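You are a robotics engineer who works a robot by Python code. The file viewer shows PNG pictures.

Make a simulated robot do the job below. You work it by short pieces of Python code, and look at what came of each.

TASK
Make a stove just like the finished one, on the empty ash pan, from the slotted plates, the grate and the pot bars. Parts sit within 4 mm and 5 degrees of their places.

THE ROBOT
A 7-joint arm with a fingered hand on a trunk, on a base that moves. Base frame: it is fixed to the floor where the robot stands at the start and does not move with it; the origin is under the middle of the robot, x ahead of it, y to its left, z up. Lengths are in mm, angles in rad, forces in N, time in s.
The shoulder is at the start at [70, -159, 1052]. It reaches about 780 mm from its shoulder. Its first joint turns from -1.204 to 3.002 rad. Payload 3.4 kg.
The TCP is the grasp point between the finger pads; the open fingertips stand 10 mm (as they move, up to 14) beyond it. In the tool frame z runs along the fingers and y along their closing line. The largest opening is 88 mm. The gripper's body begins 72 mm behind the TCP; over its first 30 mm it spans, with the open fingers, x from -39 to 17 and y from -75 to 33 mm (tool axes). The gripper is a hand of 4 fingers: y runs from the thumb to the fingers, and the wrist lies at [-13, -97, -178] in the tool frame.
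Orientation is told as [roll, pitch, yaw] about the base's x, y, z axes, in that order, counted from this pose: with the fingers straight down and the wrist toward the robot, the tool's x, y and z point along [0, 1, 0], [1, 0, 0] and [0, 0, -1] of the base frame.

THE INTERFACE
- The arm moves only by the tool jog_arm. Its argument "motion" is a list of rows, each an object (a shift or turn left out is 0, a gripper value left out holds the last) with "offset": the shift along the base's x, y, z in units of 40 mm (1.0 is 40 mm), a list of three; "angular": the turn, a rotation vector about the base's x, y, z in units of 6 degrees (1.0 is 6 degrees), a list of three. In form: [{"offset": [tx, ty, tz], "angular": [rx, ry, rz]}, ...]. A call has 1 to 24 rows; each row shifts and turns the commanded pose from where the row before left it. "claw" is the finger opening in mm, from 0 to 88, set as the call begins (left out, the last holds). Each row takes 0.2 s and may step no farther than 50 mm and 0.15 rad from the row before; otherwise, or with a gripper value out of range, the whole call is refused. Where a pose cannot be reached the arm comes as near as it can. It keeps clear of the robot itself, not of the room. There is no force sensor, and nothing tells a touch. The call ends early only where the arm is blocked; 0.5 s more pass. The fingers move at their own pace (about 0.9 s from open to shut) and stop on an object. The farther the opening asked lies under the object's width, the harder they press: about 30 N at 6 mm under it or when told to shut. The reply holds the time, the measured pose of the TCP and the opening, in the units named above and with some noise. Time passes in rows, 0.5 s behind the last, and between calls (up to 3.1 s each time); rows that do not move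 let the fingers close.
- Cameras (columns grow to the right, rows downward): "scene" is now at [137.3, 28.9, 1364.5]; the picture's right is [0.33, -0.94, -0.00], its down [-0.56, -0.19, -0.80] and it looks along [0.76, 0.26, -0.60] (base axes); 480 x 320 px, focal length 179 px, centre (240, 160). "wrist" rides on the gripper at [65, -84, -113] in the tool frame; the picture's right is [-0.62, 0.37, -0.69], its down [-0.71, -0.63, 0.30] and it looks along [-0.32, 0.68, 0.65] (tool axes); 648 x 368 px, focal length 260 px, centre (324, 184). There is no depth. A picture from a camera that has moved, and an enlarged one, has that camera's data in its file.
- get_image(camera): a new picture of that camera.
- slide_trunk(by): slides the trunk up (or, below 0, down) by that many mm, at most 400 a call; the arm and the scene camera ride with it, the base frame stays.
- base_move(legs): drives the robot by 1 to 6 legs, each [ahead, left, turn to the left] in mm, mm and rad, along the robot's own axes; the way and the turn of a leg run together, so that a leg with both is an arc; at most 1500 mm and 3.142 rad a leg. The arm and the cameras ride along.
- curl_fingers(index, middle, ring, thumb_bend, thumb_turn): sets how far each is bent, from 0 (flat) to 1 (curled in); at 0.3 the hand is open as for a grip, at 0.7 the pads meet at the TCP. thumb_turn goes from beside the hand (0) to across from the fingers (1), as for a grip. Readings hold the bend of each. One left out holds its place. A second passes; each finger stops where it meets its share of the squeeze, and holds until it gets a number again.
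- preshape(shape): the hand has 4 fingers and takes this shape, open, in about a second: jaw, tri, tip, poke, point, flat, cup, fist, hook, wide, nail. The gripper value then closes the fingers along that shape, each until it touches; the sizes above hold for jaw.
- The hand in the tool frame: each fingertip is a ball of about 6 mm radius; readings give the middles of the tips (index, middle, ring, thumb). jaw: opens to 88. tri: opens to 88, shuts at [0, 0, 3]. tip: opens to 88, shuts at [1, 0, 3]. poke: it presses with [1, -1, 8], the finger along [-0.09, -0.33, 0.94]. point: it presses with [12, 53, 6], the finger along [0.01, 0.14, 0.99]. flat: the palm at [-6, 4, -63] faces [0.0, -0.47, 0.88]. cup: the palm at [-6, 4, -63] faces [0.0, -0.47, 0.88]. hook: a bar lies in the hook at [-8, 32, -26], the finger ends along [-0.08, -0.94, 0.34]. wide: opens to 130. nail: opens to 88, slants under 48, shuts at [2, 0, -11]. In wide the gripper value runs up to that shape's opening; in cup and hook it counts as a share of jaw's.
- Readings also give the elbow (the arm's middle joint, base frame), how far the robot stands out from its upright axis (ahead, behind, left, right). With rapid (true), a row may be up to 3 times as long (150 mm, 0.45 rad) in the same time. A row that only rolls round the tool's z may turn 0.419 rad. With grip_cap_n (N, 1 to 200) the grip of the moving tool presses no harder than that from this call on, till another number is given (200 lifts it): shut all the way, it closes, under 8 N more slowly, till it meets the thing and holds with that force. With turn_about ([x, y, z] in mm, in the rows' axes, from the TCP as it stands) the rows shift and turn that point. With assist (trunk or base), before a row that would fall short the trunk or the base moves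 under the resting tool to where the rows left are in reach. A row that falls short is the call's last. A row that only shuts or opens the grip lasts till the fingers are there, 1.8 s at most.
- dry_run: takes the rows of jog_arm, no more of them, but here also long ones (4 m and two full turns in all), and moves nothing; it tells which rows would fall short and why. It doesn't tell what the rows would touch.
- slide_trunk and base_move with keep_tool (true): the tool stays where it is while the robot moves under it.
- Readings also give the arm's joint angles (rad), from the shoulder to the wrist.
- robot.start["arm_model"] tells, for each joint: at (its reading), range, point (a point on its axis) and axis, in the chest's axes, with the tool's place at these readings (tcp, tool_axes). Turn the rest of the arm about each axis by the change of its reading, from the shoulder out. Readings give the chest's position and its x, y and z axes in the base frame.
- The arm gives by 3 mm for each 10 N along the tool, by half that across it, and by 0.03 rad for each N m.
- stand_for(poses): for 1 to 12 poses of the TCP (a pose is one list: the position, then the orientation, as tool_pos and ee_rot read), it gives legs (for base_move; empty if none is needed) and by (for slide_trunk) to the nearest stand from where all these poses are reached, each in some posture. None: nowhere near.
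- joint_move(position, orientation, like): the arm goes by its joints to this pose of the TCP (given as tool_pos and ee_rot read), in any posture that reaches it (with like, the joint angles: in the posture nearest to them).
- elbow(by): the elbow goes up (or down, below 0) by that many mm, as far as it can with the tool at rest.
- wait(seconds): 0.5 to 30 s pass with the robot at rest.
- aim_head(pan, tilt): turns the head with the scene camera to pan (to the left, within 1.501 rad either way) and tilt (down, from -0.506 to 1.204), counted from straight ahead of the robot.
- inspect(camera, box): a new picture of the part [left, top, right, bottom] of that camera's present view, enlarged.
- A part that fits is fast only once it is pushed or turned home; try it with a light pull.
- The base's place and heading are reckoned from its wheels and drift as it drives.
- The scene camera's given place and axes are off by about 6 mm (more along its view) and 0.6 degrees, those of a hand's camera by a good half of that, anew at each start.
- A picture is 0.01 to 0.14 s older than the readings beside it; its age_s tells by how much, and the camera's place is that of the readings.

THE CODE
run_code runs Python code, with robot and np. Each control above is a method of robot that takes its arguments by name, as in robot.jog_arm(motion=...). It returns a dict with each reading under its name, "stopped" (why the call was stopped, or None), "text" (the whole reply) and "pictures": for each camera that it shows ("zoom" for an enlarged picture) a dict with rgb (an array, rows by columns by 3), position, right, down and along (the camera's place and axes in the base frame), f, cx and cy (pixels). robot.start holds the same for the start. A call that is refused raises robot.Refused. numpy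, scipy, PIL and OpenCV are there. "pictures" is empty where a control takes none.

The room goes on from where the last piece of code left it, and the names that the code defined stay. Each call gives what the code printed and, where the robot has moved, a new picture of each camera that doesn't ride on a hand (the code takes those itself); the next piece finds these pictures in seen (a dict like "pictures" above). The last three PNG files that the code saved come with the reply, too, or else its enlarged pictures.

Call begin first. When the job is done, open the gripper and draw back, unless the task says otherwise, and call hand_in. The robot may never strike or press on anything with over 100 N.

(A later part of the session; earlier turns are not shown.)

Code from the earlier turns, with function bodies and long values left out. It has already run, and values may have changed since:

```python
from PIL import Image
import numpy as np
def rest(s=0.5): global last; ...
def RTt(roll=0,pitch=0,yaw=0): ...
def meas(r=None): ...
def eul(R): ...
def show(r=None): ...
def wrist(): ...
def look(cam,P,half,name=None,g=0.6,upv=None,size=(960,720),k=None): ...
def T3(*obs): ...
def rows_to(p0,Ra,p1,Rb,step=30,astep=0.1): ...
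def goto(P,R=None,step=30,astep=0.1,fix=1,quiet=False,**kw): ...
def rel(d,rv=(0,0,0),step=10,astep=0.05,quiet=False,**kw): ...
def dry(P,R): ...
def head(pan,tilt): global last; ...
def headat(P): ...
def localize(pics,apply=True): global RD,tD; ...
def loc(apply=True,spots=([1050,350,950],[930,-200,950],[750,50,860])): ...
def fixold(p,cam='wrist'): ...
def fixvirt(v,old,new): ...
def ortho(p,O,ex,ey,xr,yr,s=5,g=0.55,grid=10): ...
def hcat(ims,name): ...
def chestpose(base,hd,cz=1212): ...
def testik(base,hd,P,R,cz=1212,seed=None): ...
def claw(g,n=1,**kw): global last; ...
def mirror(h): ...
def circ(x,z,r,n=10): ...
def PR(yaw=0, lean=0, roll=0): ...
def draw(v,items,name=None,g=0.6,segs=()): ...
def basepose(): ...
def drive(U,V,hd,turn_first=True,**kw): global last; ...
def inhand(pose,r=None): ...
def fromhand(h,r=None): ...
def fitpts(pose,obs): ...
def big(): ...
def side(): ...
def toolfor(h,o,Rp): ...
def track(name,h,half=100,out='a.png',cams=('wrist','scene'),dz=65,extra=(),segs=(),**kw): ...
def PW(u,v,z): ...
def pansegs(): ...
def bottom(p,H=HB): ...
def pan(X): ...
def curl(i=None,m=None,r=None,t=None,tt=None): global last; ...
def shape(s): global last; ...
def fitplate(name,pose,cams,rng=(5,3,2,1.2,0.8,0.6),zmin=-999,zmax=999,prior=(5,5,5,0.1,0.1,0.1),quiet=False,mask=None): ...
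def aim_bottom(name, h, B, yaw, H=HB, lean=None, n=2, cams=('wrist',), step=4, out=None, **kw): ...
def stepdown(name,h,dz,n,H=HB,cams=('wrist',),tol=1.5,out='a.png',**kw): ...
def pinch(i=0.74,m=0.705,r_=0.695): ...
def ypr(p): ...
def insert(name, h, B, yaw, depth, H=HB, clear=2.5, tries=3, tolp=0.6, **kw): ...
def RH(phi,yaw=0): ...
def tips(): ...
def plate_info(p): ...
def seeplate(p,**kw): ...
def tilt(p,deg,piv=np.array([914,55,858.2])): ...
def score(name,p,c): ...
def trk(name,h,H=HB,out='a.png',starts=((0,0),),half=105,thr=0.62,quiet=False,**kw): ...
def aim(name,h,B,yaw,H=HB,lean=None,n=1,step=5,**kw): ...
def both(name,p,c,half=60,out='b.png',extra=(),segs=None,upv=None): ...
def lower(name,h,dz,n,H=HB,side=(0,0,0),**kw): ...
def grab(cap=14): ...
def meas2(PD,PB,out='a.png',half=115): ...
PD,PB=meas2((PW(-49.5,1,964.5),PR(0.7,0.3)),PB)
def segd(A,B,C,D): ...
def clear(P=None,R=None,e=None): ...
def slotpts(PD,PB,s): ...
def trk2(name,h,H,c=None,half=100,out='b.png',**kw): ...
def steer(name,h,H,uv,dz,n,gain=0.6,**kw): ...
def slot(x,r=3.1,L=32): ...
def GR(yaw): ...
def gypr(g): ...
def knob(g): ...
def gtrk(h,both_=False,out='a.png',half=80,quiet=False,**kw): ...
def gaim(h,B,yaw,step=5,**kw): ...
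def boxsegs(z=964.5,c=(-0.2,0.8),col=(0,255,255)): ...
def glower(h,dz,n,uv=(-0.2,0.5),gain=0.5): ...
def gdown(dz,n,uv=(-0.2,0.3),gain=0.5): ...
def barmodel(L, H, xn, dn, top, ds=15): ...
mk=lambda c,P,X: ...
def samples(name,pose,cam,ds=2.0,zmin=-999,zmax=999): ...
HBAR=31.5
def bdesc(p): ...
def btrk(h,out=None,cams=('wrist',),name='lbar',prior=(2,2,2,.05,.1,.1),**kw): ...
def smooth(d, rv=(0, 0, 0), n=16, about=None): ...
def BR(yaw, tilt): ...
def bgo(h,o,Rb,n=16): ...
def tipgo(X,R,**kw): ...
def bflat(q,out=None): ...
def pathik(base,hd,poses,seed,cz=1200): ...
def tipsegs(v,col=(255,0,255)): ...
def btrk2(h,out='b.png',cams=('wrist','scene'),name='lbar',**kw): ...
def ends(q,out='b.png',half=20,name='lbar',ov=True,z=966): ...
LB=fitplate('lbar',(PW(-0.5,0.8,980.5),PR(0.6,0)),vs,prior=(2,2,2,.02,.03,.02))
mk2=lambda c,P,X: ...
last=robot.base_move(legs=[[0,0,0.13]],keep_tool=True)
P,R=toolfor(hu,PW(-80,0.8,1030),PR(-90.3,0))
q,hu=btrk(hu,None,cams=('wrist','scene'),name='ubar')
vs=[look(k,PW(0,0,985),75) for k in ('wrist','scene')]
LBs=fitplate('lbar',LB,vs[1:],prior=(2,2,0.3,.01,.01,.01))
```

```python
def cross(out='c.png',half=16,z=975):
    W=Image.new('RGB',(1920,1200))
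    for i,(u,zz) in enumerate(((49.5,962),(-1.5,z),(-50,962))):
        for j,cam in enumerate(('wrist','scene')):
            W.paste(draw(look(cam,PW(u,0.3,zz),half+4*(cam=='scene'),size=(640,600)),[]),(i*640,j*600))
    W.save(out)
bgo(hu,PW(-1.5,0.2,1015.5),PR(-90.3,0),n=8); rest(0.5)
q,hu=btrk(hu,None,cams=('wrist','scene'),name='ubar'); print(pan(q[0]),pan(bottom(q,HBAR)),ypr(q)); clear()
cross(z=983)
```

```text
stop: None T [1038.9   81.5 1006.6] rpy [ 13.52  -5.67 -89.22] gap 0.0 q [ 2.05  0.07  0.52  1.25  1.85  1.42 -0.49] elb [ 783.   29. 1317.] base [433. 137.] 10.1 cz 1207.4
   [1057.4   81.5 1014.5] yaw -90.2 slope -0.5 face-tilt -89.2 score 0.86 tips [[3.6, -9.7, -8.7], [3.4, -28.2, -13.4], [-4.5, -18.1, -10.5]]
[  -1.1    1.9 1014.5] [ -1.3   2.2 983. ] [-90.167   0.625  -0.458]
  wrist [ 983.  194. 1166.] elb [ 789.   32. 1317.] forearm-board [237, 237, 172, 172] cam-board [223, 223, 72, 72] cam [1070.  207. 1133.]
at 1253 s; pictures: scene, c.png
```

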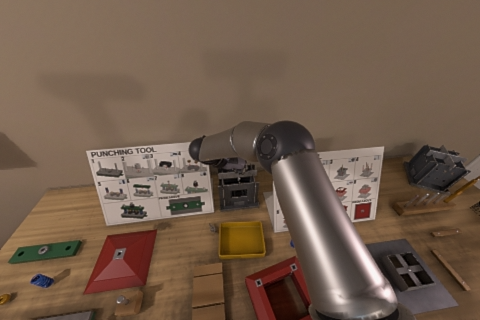

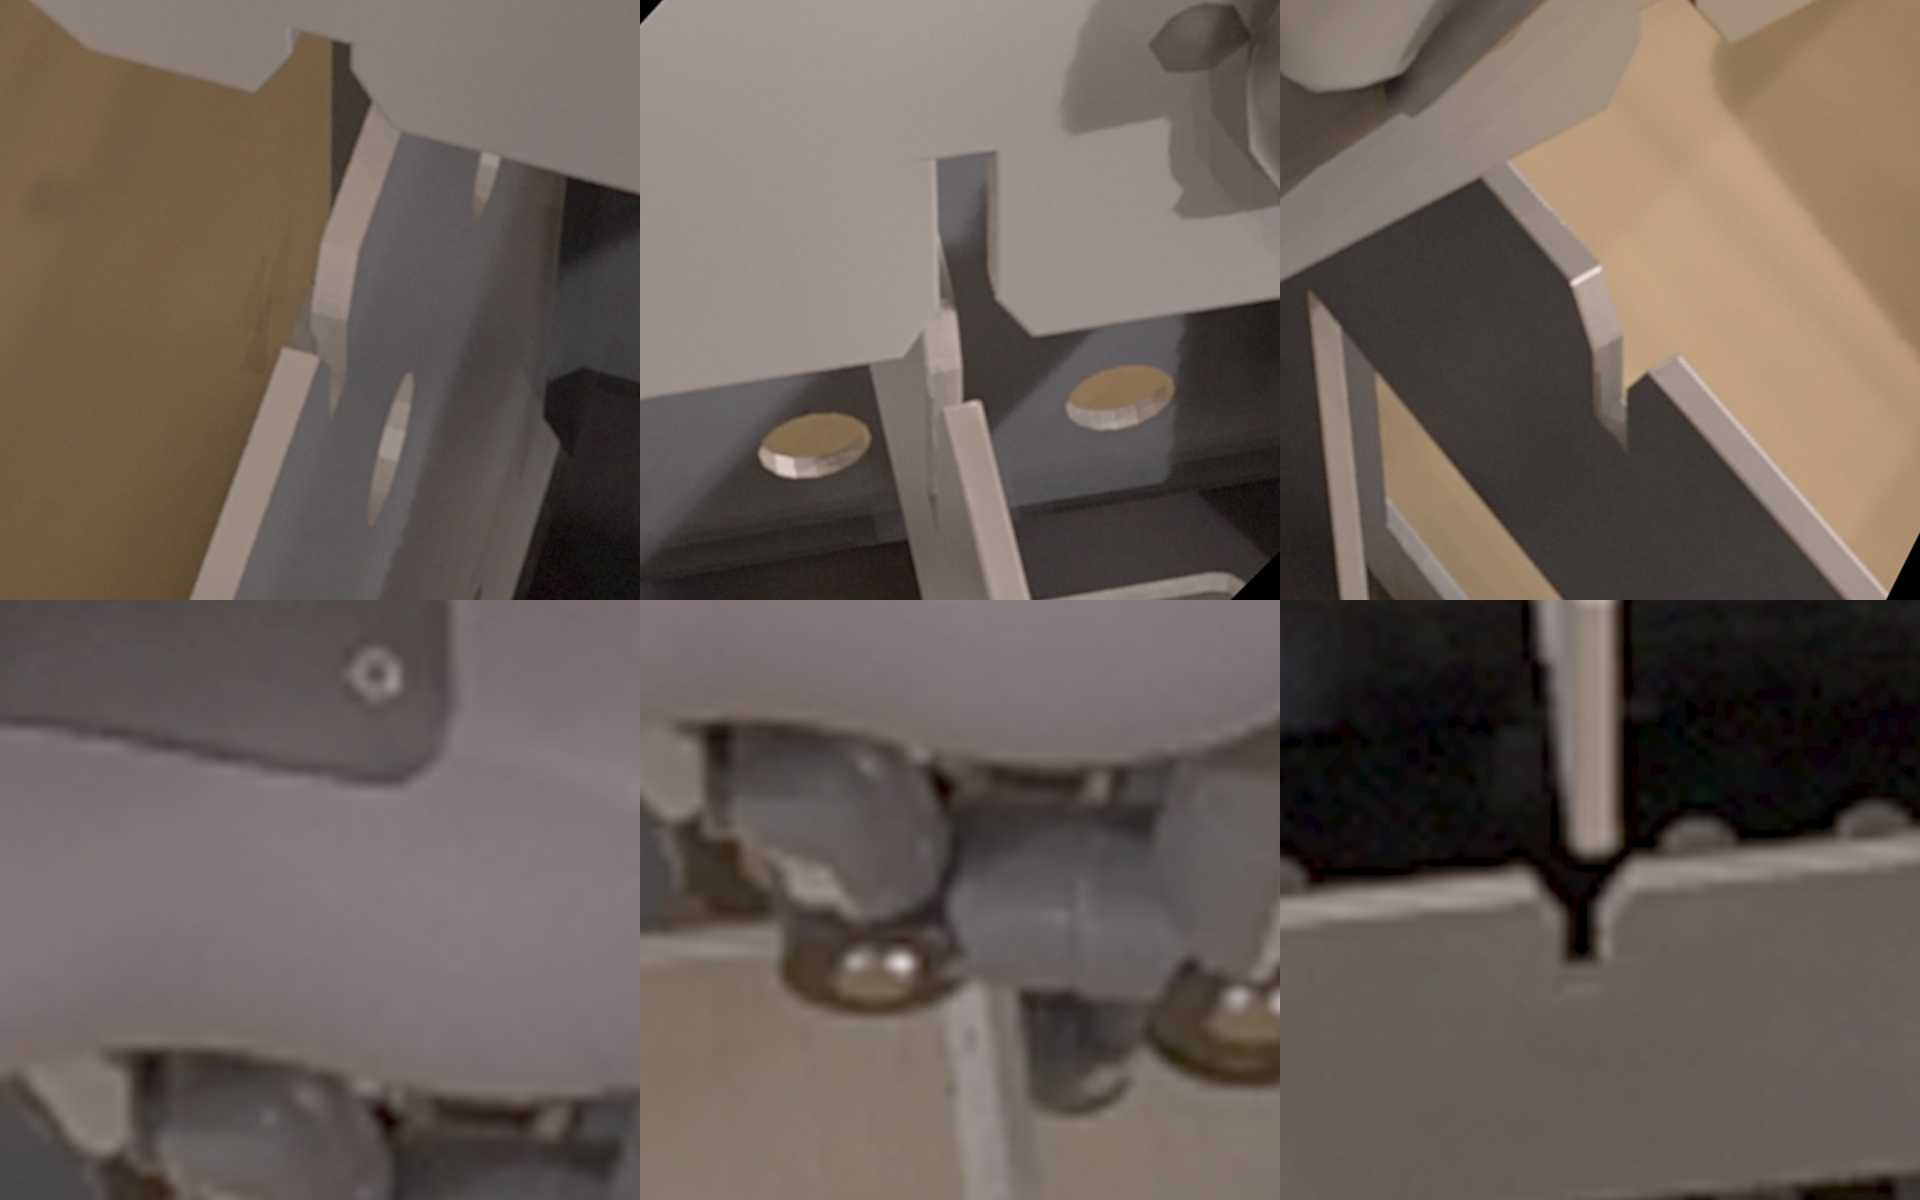

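```python
rel([0.8,-1.3,-6],step=1.5,quiet=True)
q,hu=btrk(hu,None,cams=('wrist','scene'),name='ubar'); print(pan(bottom(q,HBAR)),ypr(q))
e=PW(-0.8,0.3,0)-bottom(q,HBAR); e[2]=0
rel(np.clip(0.5*e,-1,1)+[0,0,-6],step=1.5,quiet=True)
q,hu=btrk(hu,None,cams=('wrist','scene'),name='ubar'); print(pan(bottom(q,HBAR)),ypr(q))
e=PW(-0.8,0.3,0)-bottom(q,HBAR); e[2]=0
rel(np.clip(0.5*e,-1,1)+[0,0,-4],step=1.5,quiet=True)
q,hu=btrk(hu,None,cams=('wrist','scene'),name='ubar'); print(pan(bottom(q,HBAR)),ypr(q),last['fingertips']); clear()
cross(z=978)
```

```text
[1058.6   78.5 1008.4] yaw -90.5 slope -0.7 face-tilt -89.2 score 0.86 tips [[4.6, -9.6, -9.3], [4.6, -28.1, -14.0], [-3.5, -18.0, -11.0]]
[ -0.3  -0.8 976.9] [-90.503   0.54   -0.655]
   [1058.2   80.4 1003. ] yaw -90.5 slope -0.7 face-tilt -89.2 score 0.86 tips [[3.7, -10.0, -9.4], [3.7, -28.5, -14.2], [-4.3, -18.4, -11.1]]
[ -0.7   1.  971.6] [-90.518   0.302  -0.719]
   [1061.4   77.6  994.9] yaw -93.1 slope -4.0 face-tilt -85.3 score 0.82 tips [[1.5, -13.4, -6.2], [2.5, -31.6, -12.0], [-6.1, -22.1, -8.7]]
[  0.8  -0.5 963.5] [-93.288   2.581  -3.982] [[8.2, 3.8, 3.1], [-10.9, 2.8, 3.1], [-20.7, -9.2, -49.6], [0.0, -4.6, 1.9]]
  wrist [ 983.  193. 1150.] elb [ 790.   34. 1305.] forearm-board [229, 229, 165, 164] cam-board [220, 220, 65, 65] cam [1070.  207. 1117.]
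at 1257 s; pictures: scene, c.png
```

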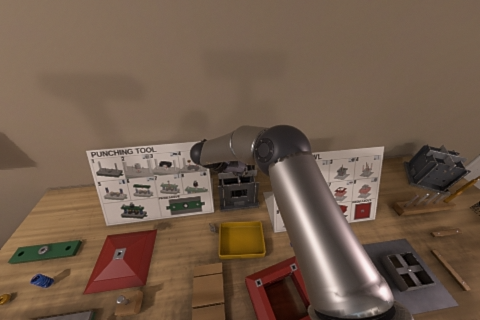

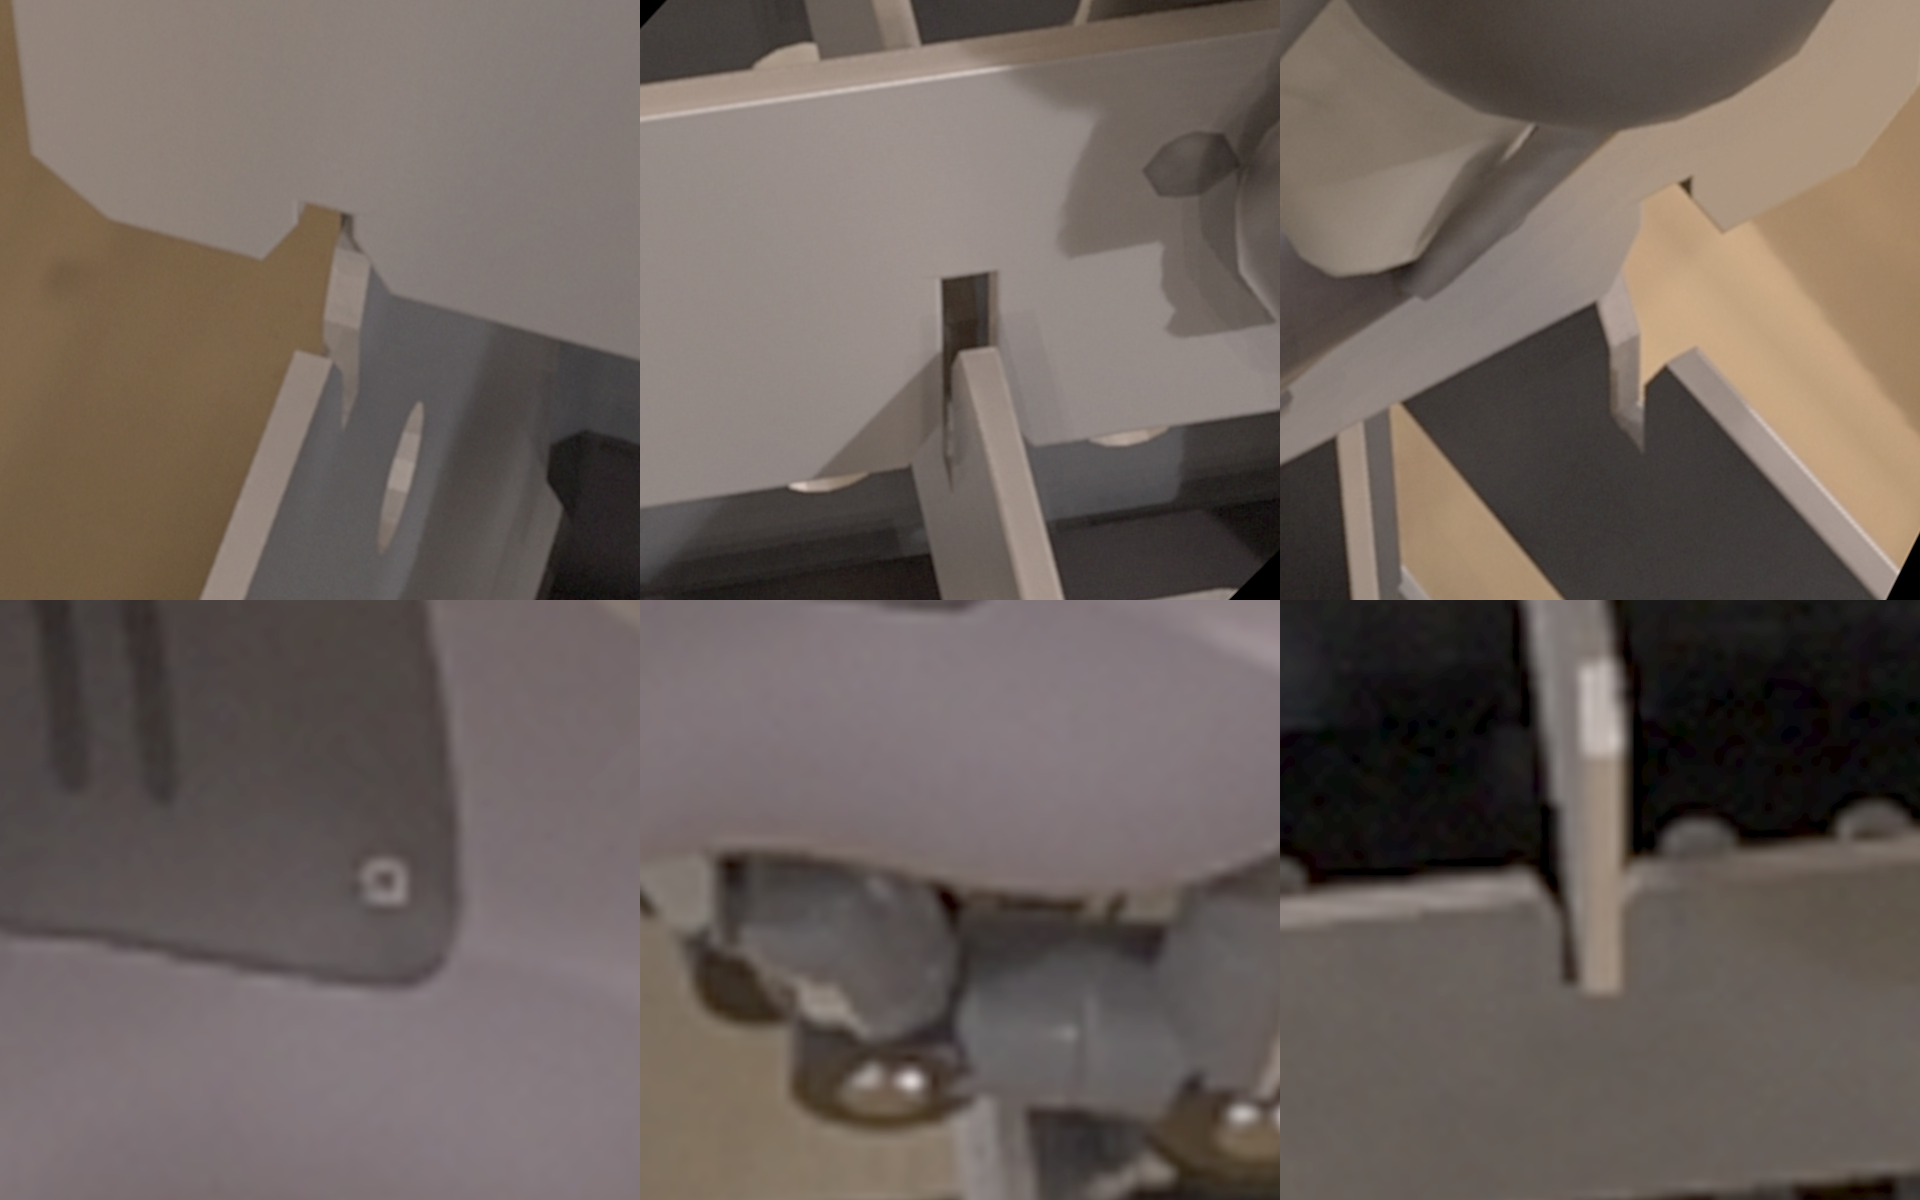

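```python
print(pan(meas()[0]))
rel([0,0,-4.5],step=1.2,quiet=True); print(pan(meas()[0]),last['fingertips'])
rel([0,0,-4.5],step=1.2,quiet=True); print(pan(meas()[0]),last['fingertips']); clear()
cross(z=974)
```

```text
[-19.7   1.5 990.3]
[-18.3  -0.2 984.7] [[8.2, 3.8, 3.1], [-10.9, 2.8, 3.1], [-20.7, -9.2, -49.6], [0.0, -4.6, 1.9]]
[-18.3  -1.2 980.4] [[8.2, 3.8, 3.1], [-10.9, 2.8, 3.1], [-20.7, -9.2, -49.6], [0.0, -4.6, 1.9]]
  wrist [ 984.  191. 1140.] elb [ 789.   36. 1299.] forearm-board [224, 224, 160, 158] cam-board [217, 217, 62, 59] cam [1072.  204. 1107.]
at 1259 s; pictures: scene, c.png
```

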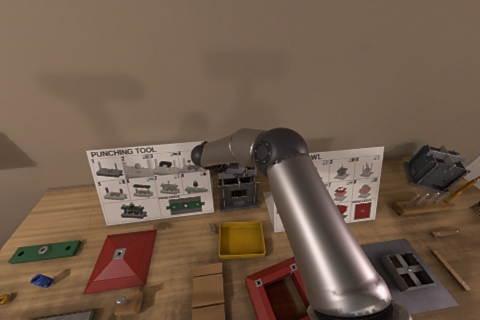

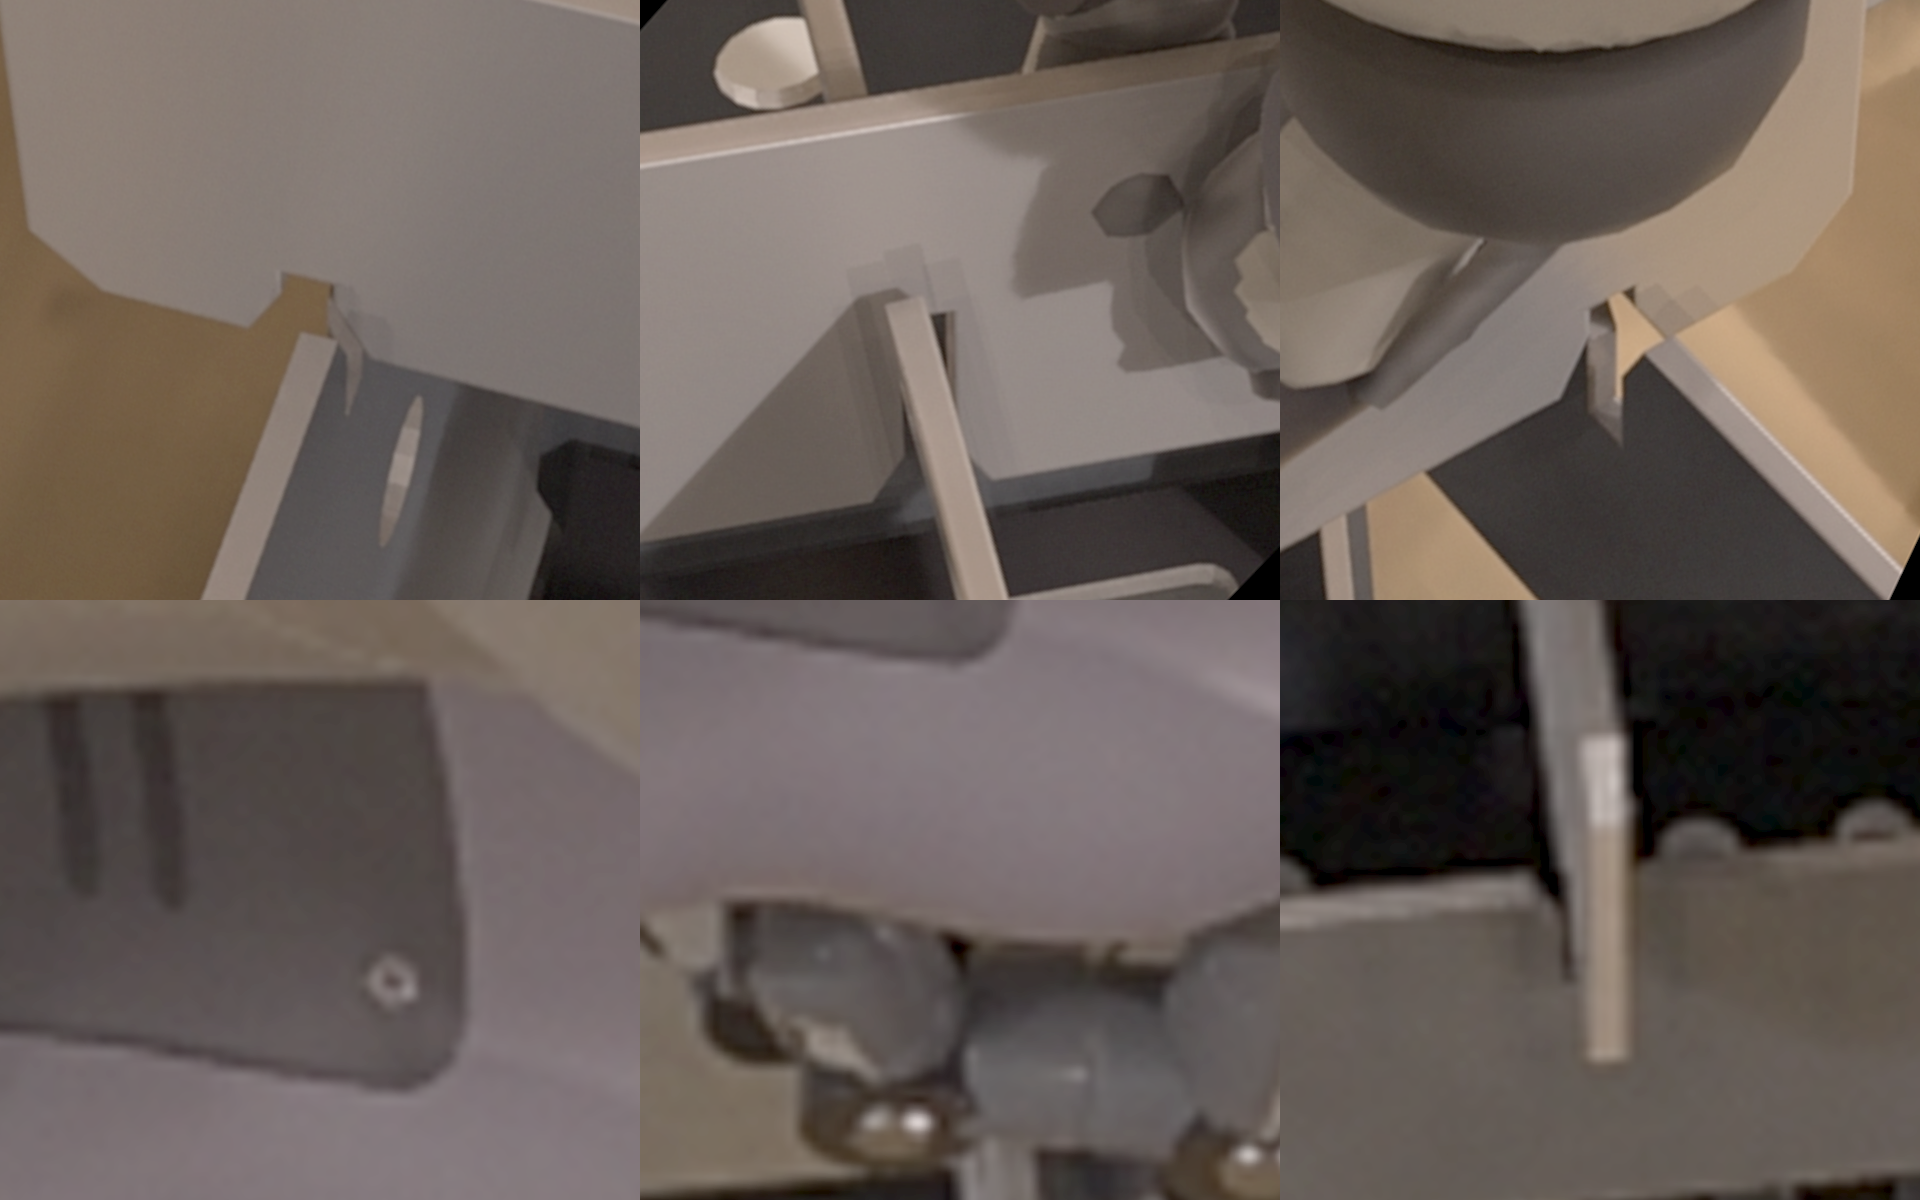

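```python
rel([-0.8,0.3,-3],step=1.2,quiet=True); print(pan(meas()[0]),last['fingertips'])
rel([0,0,-3],step=1.2,quiet=True); print(pan(meas()[0]),last['fingertips'])
rel([0,0,-2.5],step=1.2,quiet=True); print(pan(meas()[0]),last['fingertips'])
cross(z=974)
```

```text
[-19.7   1.5 978.4] [[8.2, 3.8, 3.1], [-10.9, 2.8, 3.1], [-20.7, -9.2, -49.6], [0.0, -4.6, 1.9]]
[-18.3   1.2 975.5] [[8.2, 3.8, 3.1], [-10.9, 2.8, 3.1], [-20.7, -9.2, -49.6], [0.0, -4.6, 1.9]]
[-19.    0.9 973. ] [[8.2, 3.8, 3.1], [-10.9, 2.8, 3.1], [-20.7, -9.2, -49.6], [0.0, -4.6, 1.9]]
at 1262 s; pictures: scene, c.png
```

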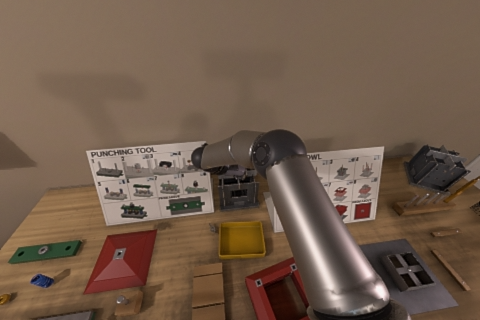

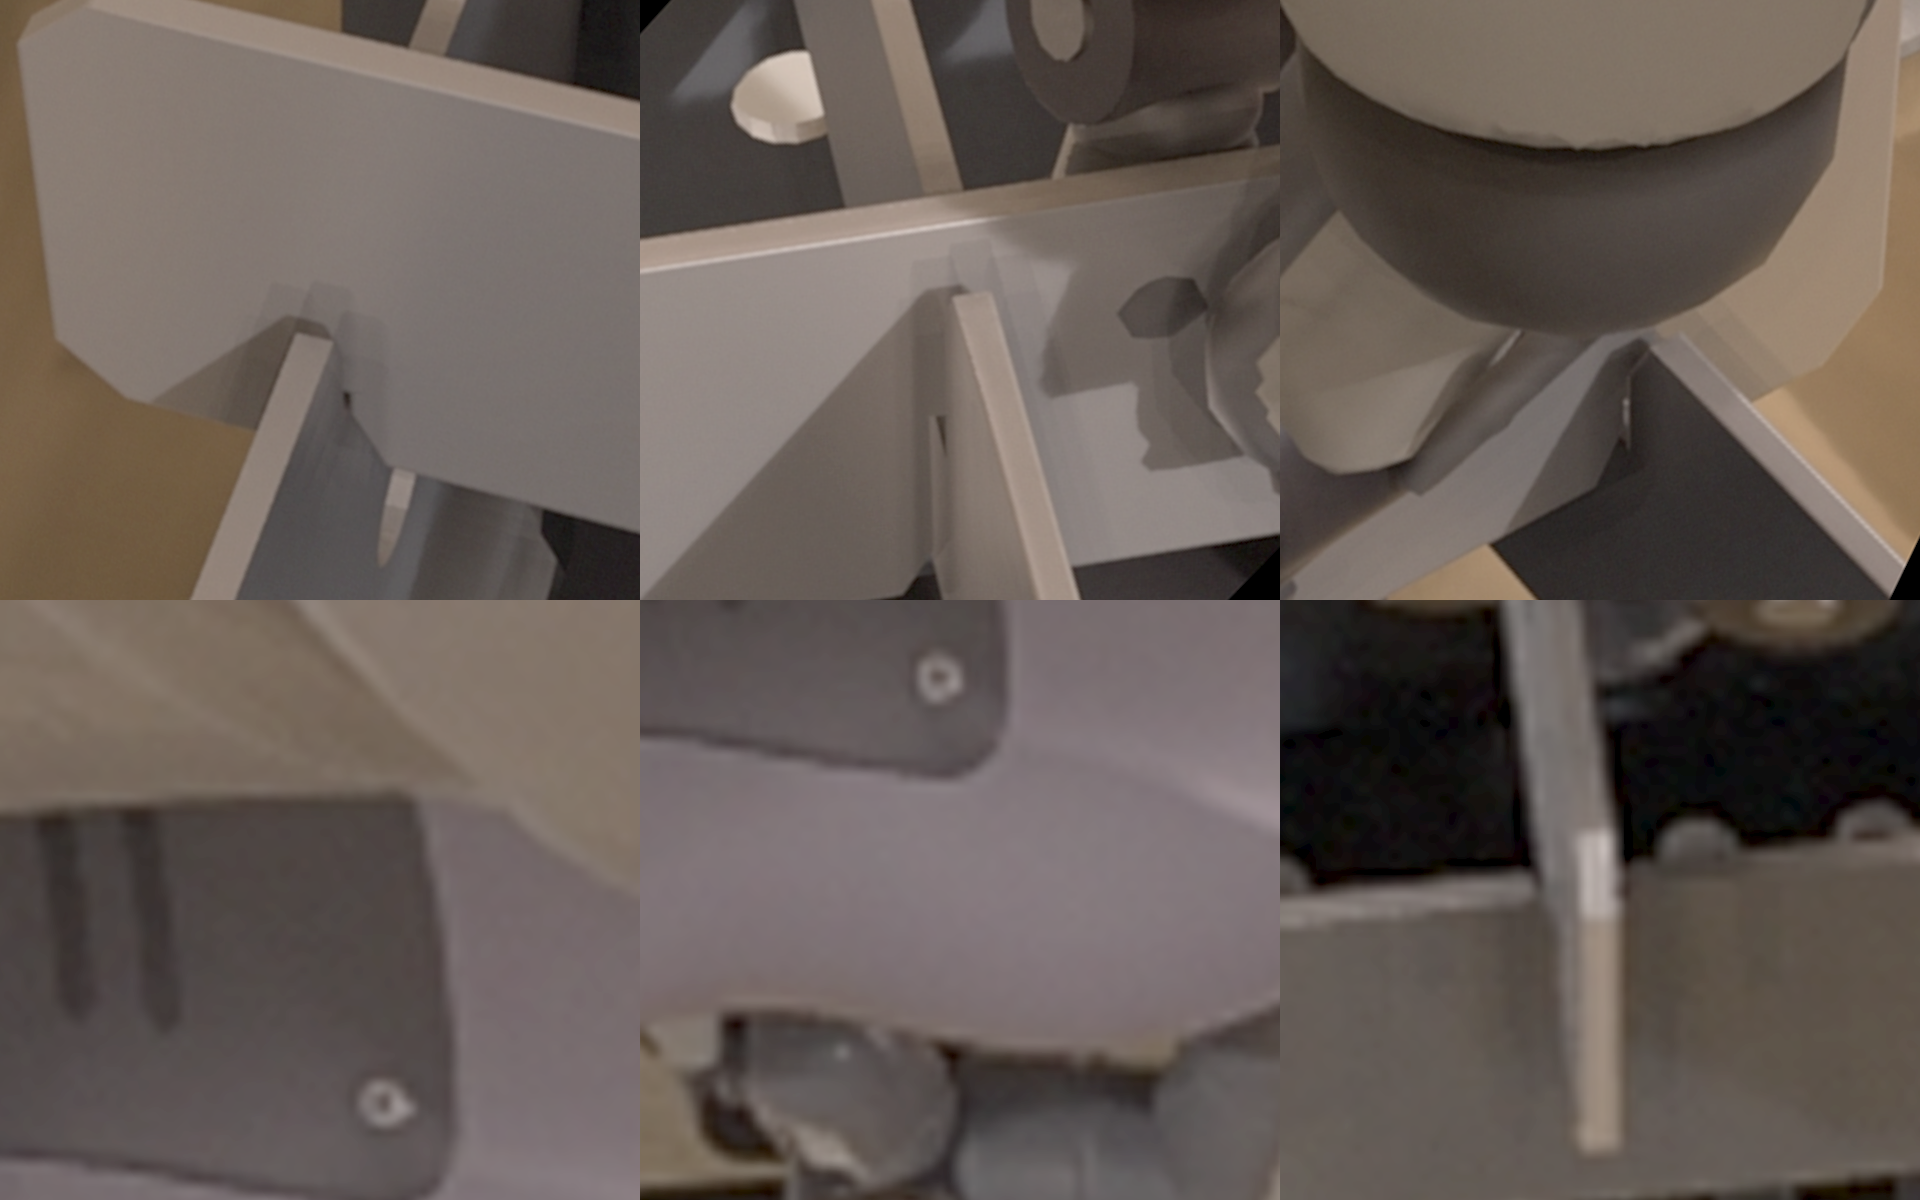

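```python
W=Image.new('RGB',(1920,1440))
for k in range(3):
    rel([0.4*(k==0),0,-1.8],step=1,quiet=True); print(pan(meas()[0]),last['fingertips'])
    for i,(u,zz) in enumerate(((49.5,962),(-1.5,974),(-50,962))):
        W.paste(draw(look('wrist',PW(u,0.3,zz),13,size=(640,480)),[]),(i*640,k*480))
W.save('c.png')
```

```text
[-18.3   0.7 971.4] [[8.2, 3.8, 3.1], [-10.9, 2.8, 3.1], [-20.7, -9.2, -49.6], [0.0, -4.6, 1.9]]
[-17.2   1.3 968.9] [[8.2, 3.8, 3.1], [-10.9, 2.8, 3.1], [-20.7, -9.2, -49.6], [0.0, -4.6, 1.9]]
[-17.1   1.3 968.5] [[8.2, 3.8, 3.1], [-10.9, 2.8, 3.1], [-20.7, -9.2, -49.6], [0.0, -4.6, 1.9]]
at 1264 s; pictures: scene, c.png
```

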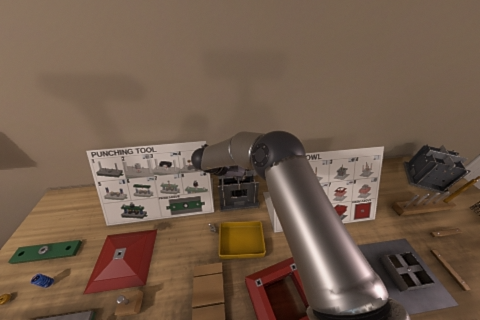

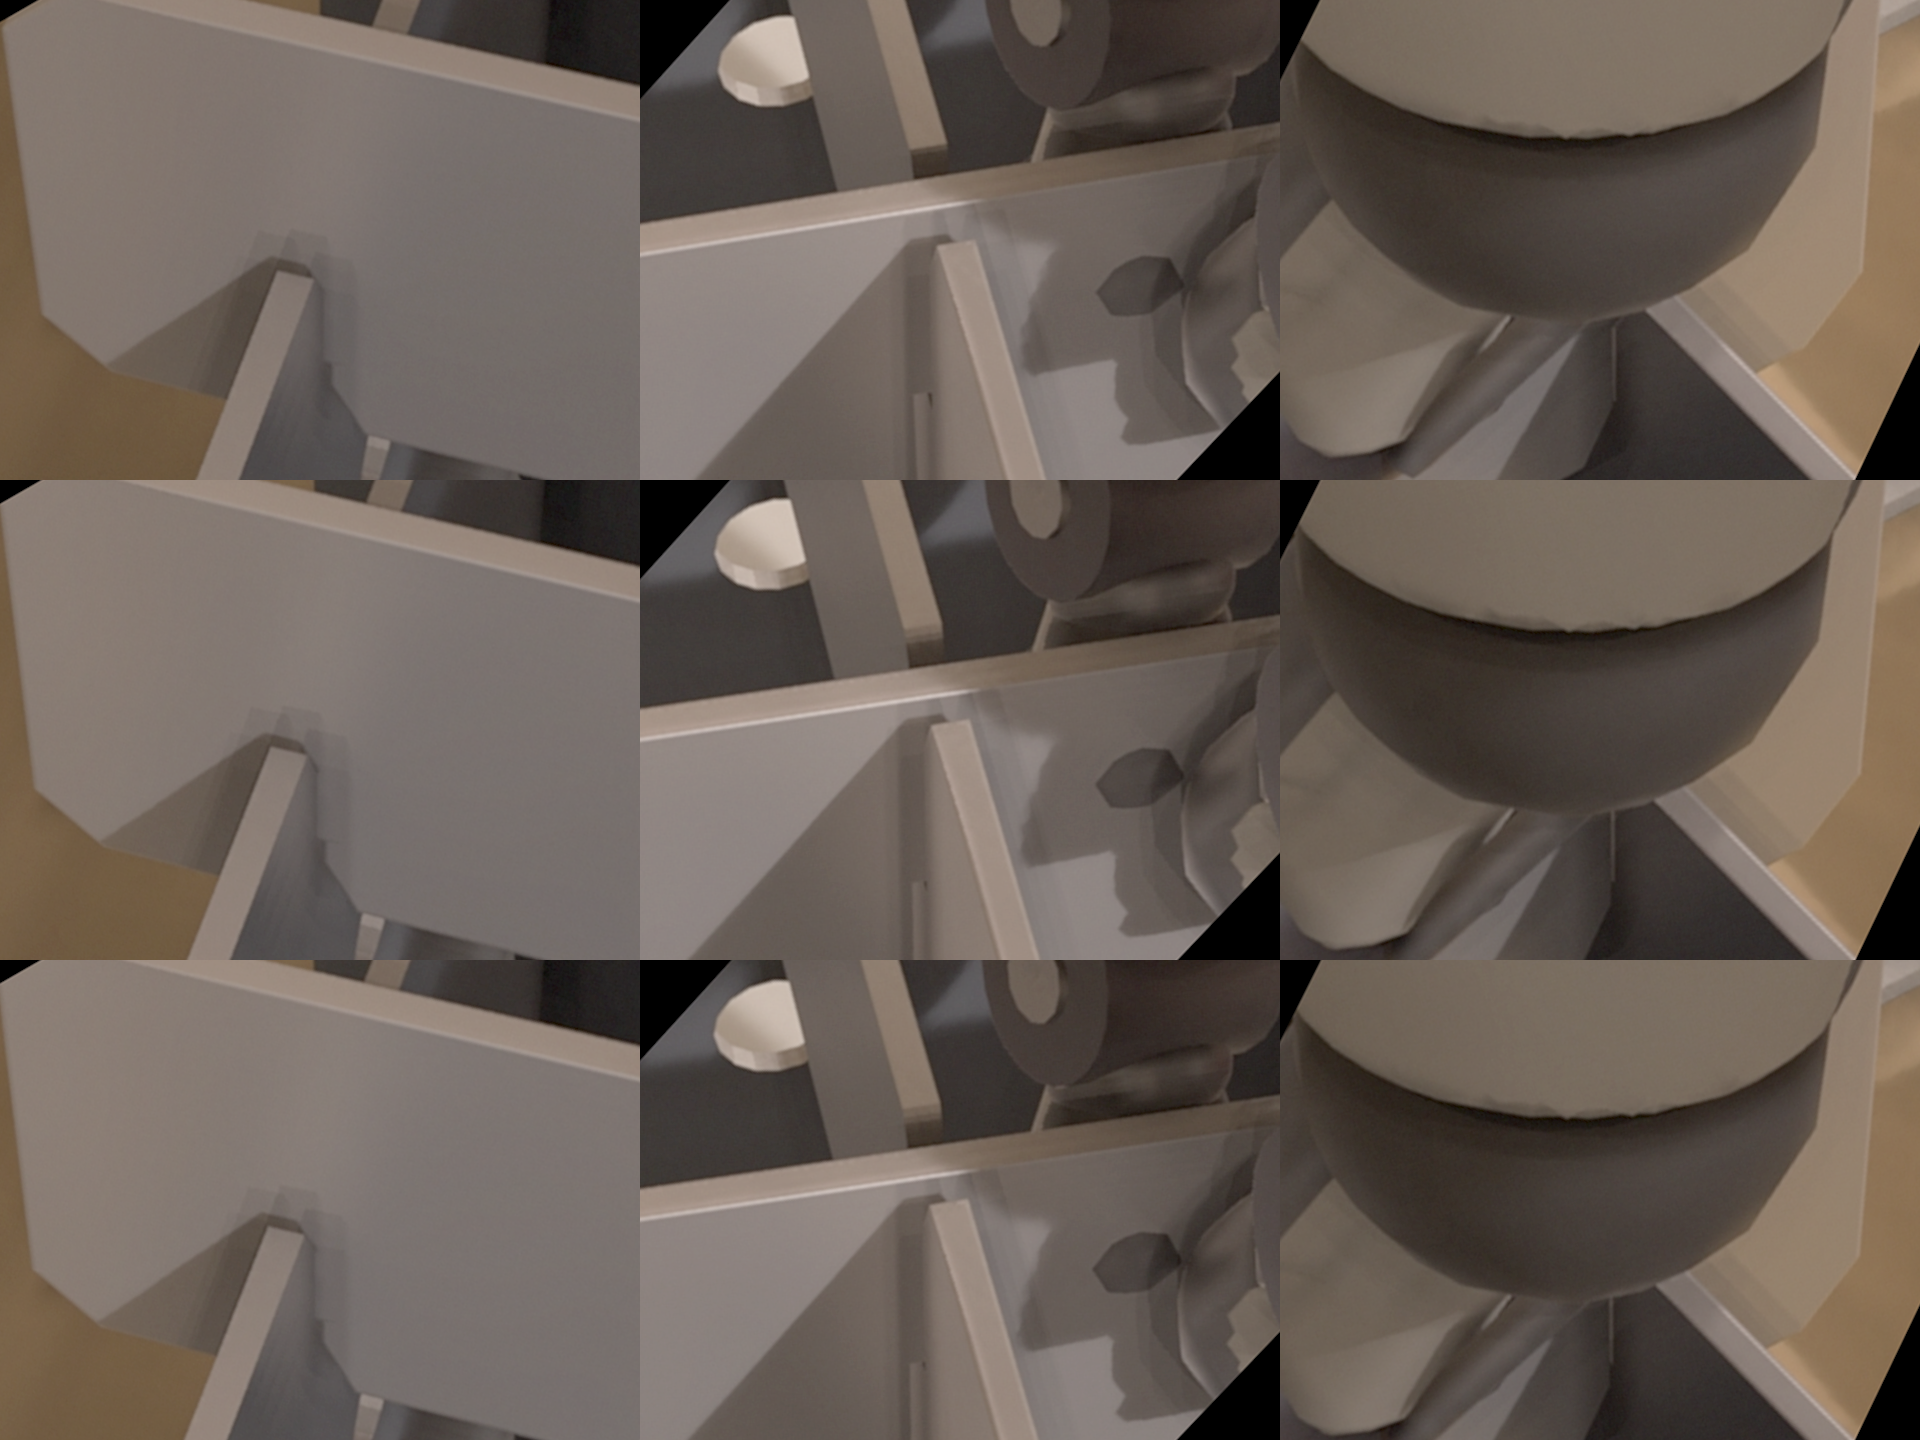

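```python
rel([0,0,2.5],step=1.5,quiet=True)
claw(12,2); claw(26,2)
rel([-6,0,40],step=6)
rel([-10,-25,40],step=12); rest(0.5); clear()
vs=[look(k,PW(0,0,940),110) for k in ('wrist','scene')]
hcat([draw(v,[],g=0.5) for v in vs],'b.png')
```

```text
stop: None T [1034.    79.2 1009.7] rpy [ 13.52  -5.73 -89.27] gap 24.8 q [ 2.07  0.08  0.53  1.29  1.84  1.43 -0.47] elb [ 788.   30. 1318.] base [433. 137.] 10.1 cz 1209.1
stop: None T [1022.9   54.8 1050.6] rpy [ 13.52  -5.73 -89.16] gap 24.8 q [ 2.21  0.17  0.52  1.42  1.83  1.44 -0.5 ] elb [ 773.    2. 1352.] base [433. 137.] 10.1 cz 1209.1
  wrist [ 967.  167. 1210.] elb [ 773.    2. 1352.] forearm-board [241, 241, 210, 210] cam-board [206, 206, 119, 119] cam [1055.  180. 1177.]
at 1271 s; pictures: scene, b.png
```

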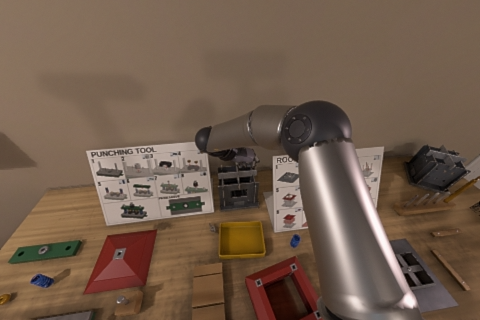

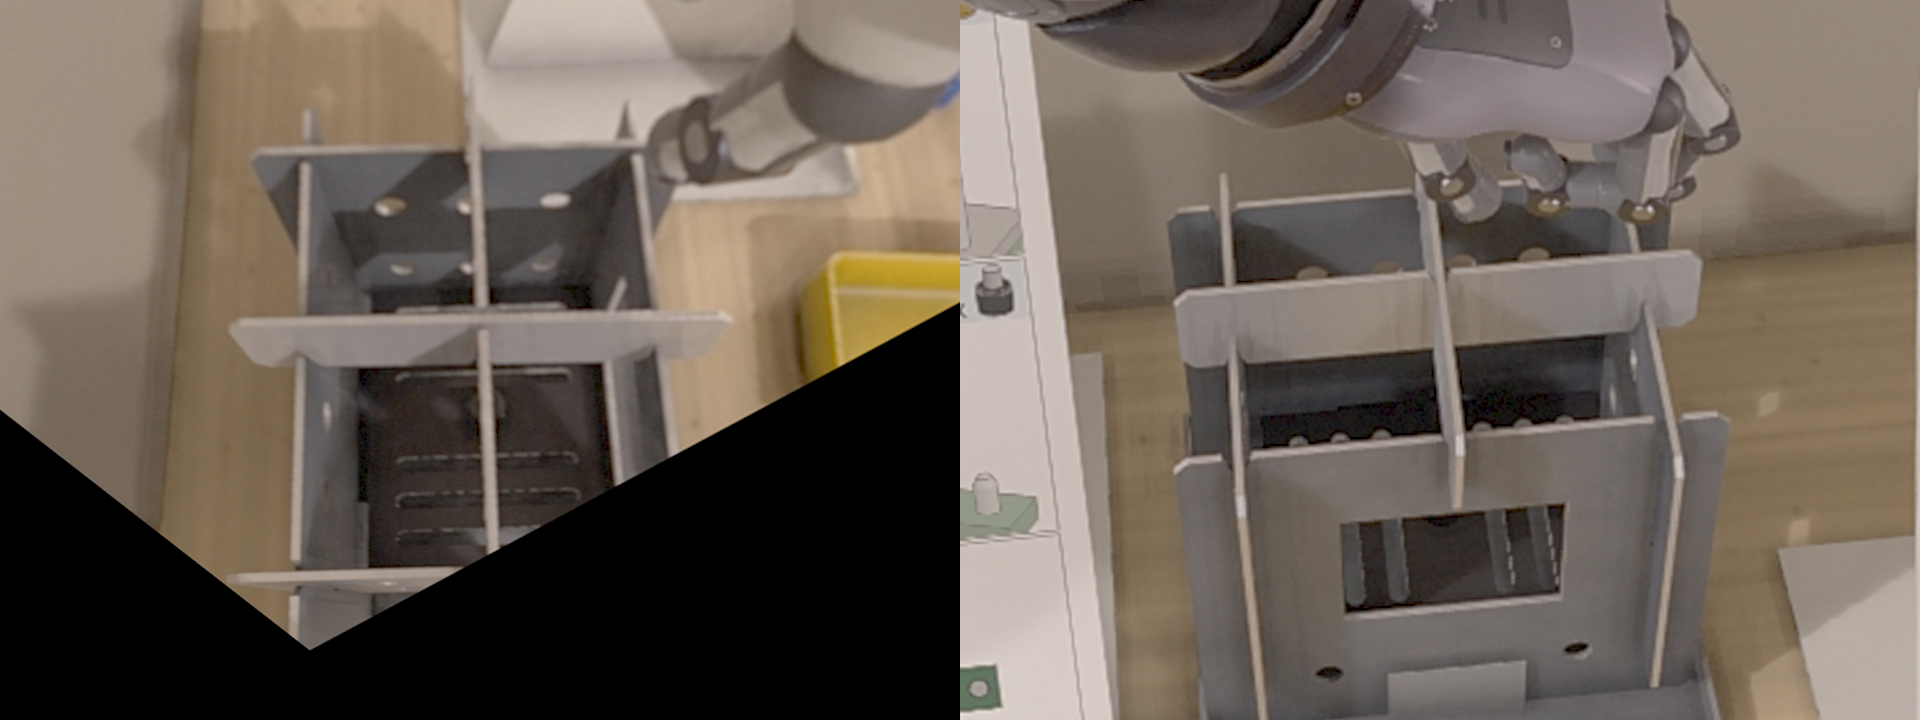

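```python
views=[look('wrist',PW(0,0,960),95)]
goto(PW(-20,-40,1045),RTt(5,0,-60),step=15,fix=0); rest(0.5); clear(); views.append(look('wrist',PW(0,0,950),105))
goto(PW(-45,-10,1045),RTt(0,-5,0),step=15,fix=0); rest(0.5); clear(); views.append(look('wrist',PW(0,0,950),105))
goto(PW(-190,120,1060),RTt(0,-5,-10),step=20,fix=0); rest(0.5); clear()
sv=look('scene',PW(0,0,910),125); views.append(sv)
LB=fitplate('lbar',(PW(-1.5,0,981),PR(0.7,0)),views,rng=(3,2,1,.6),prior=(3,3,3,.05,.15,.05)); print('lower bar',pan(LB[0]),pan(bottom(LB,HBAR)))
UB=fitplate('ubar',(PW(-0.5,0.3,981),PR(-90.3,0)),views,rng=(3,2,1,.6),prior=(3,3,3,.05,.15,.05)); print('upper bar',pan(UB[0]),pan(bottom(UB,HBAR)))
it=[('lbar',LB,(0,255,0)),('ubar',UB,(255,255,0))]
hcat([draw(v,it) for v in views[:2]],'b.png'); hcat([draw(v,it) for v in views[2:]],'c.png')
```

```text
stop: None T [1037.4   39.5 1046.1] rpy [  4.58   0.   -60.05] gap 24.8 q [ 2.26  0.36  0.54  1.54  1.68  1.21 -0.99] elb [ 761.  -53. 1359.] base [433. 137.] 10.1 cz 1208.2
  wrist [ 965.  109. 1223.] elb [ 762.  -51. 1360.] forearm-board [205, 205, 233, 233] cam-board [192, 192, 131, 131] cam [1029.  163. 1178.]
stop: None T [1016.    68.3 1043.4] rpy [ 0.17 -5.1   0.11] gap 24.8 q [ 2.44  0.56  0.43  1.91  1.2   0.65 -1.53] elb [ 725. -114. 1380.] base [433. 137.] 10.1 cz 1208.6
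  wrist [ 904.   55. 1214.] elb [ 727. -114. 1376.] forearm-board [193, 193, 298, 298] cam-board [203, 203, 229, 225] cam [ 893.  133. 1162.]
stop: None T [ 865.2  197.2 1057.4] rpy [  0.23  -4.98 -10.03] gap 24.8 q [ 2.51  0.21  0.8   2.21  1.41  1.07 -0.93] elb [ 715.  -11. 1423.] base [433. 137.] 10.1 cz 1206.6
  wrist [ 753.  204. 1226.] elb [ 715.  -11. 1423.] forearm-board [380, 380, 407, 402] cam-board [397, 393, 358, 354] cam [ 756.  282. 1174.]
lbar top [1058.3   79.4  980.8] yaw,lean,roll [0.82 2.02 0.18] n [138, 135, 161, 3] med 0.23
lower bar [ -0.2  -0.2 980.8] [ -1.3  -0.1 949.3]
ubar top [1058.6   79.9  977.5] yaw,lean,roll [-91.16   2.48  -1.15] n [140, 141, 129, 0] med 0.24
upper bar [  0.1   0.3 977.5] [ -0.5   1.7 946. ]
at 1280 s; pictures: scene, b.png, c.png
```

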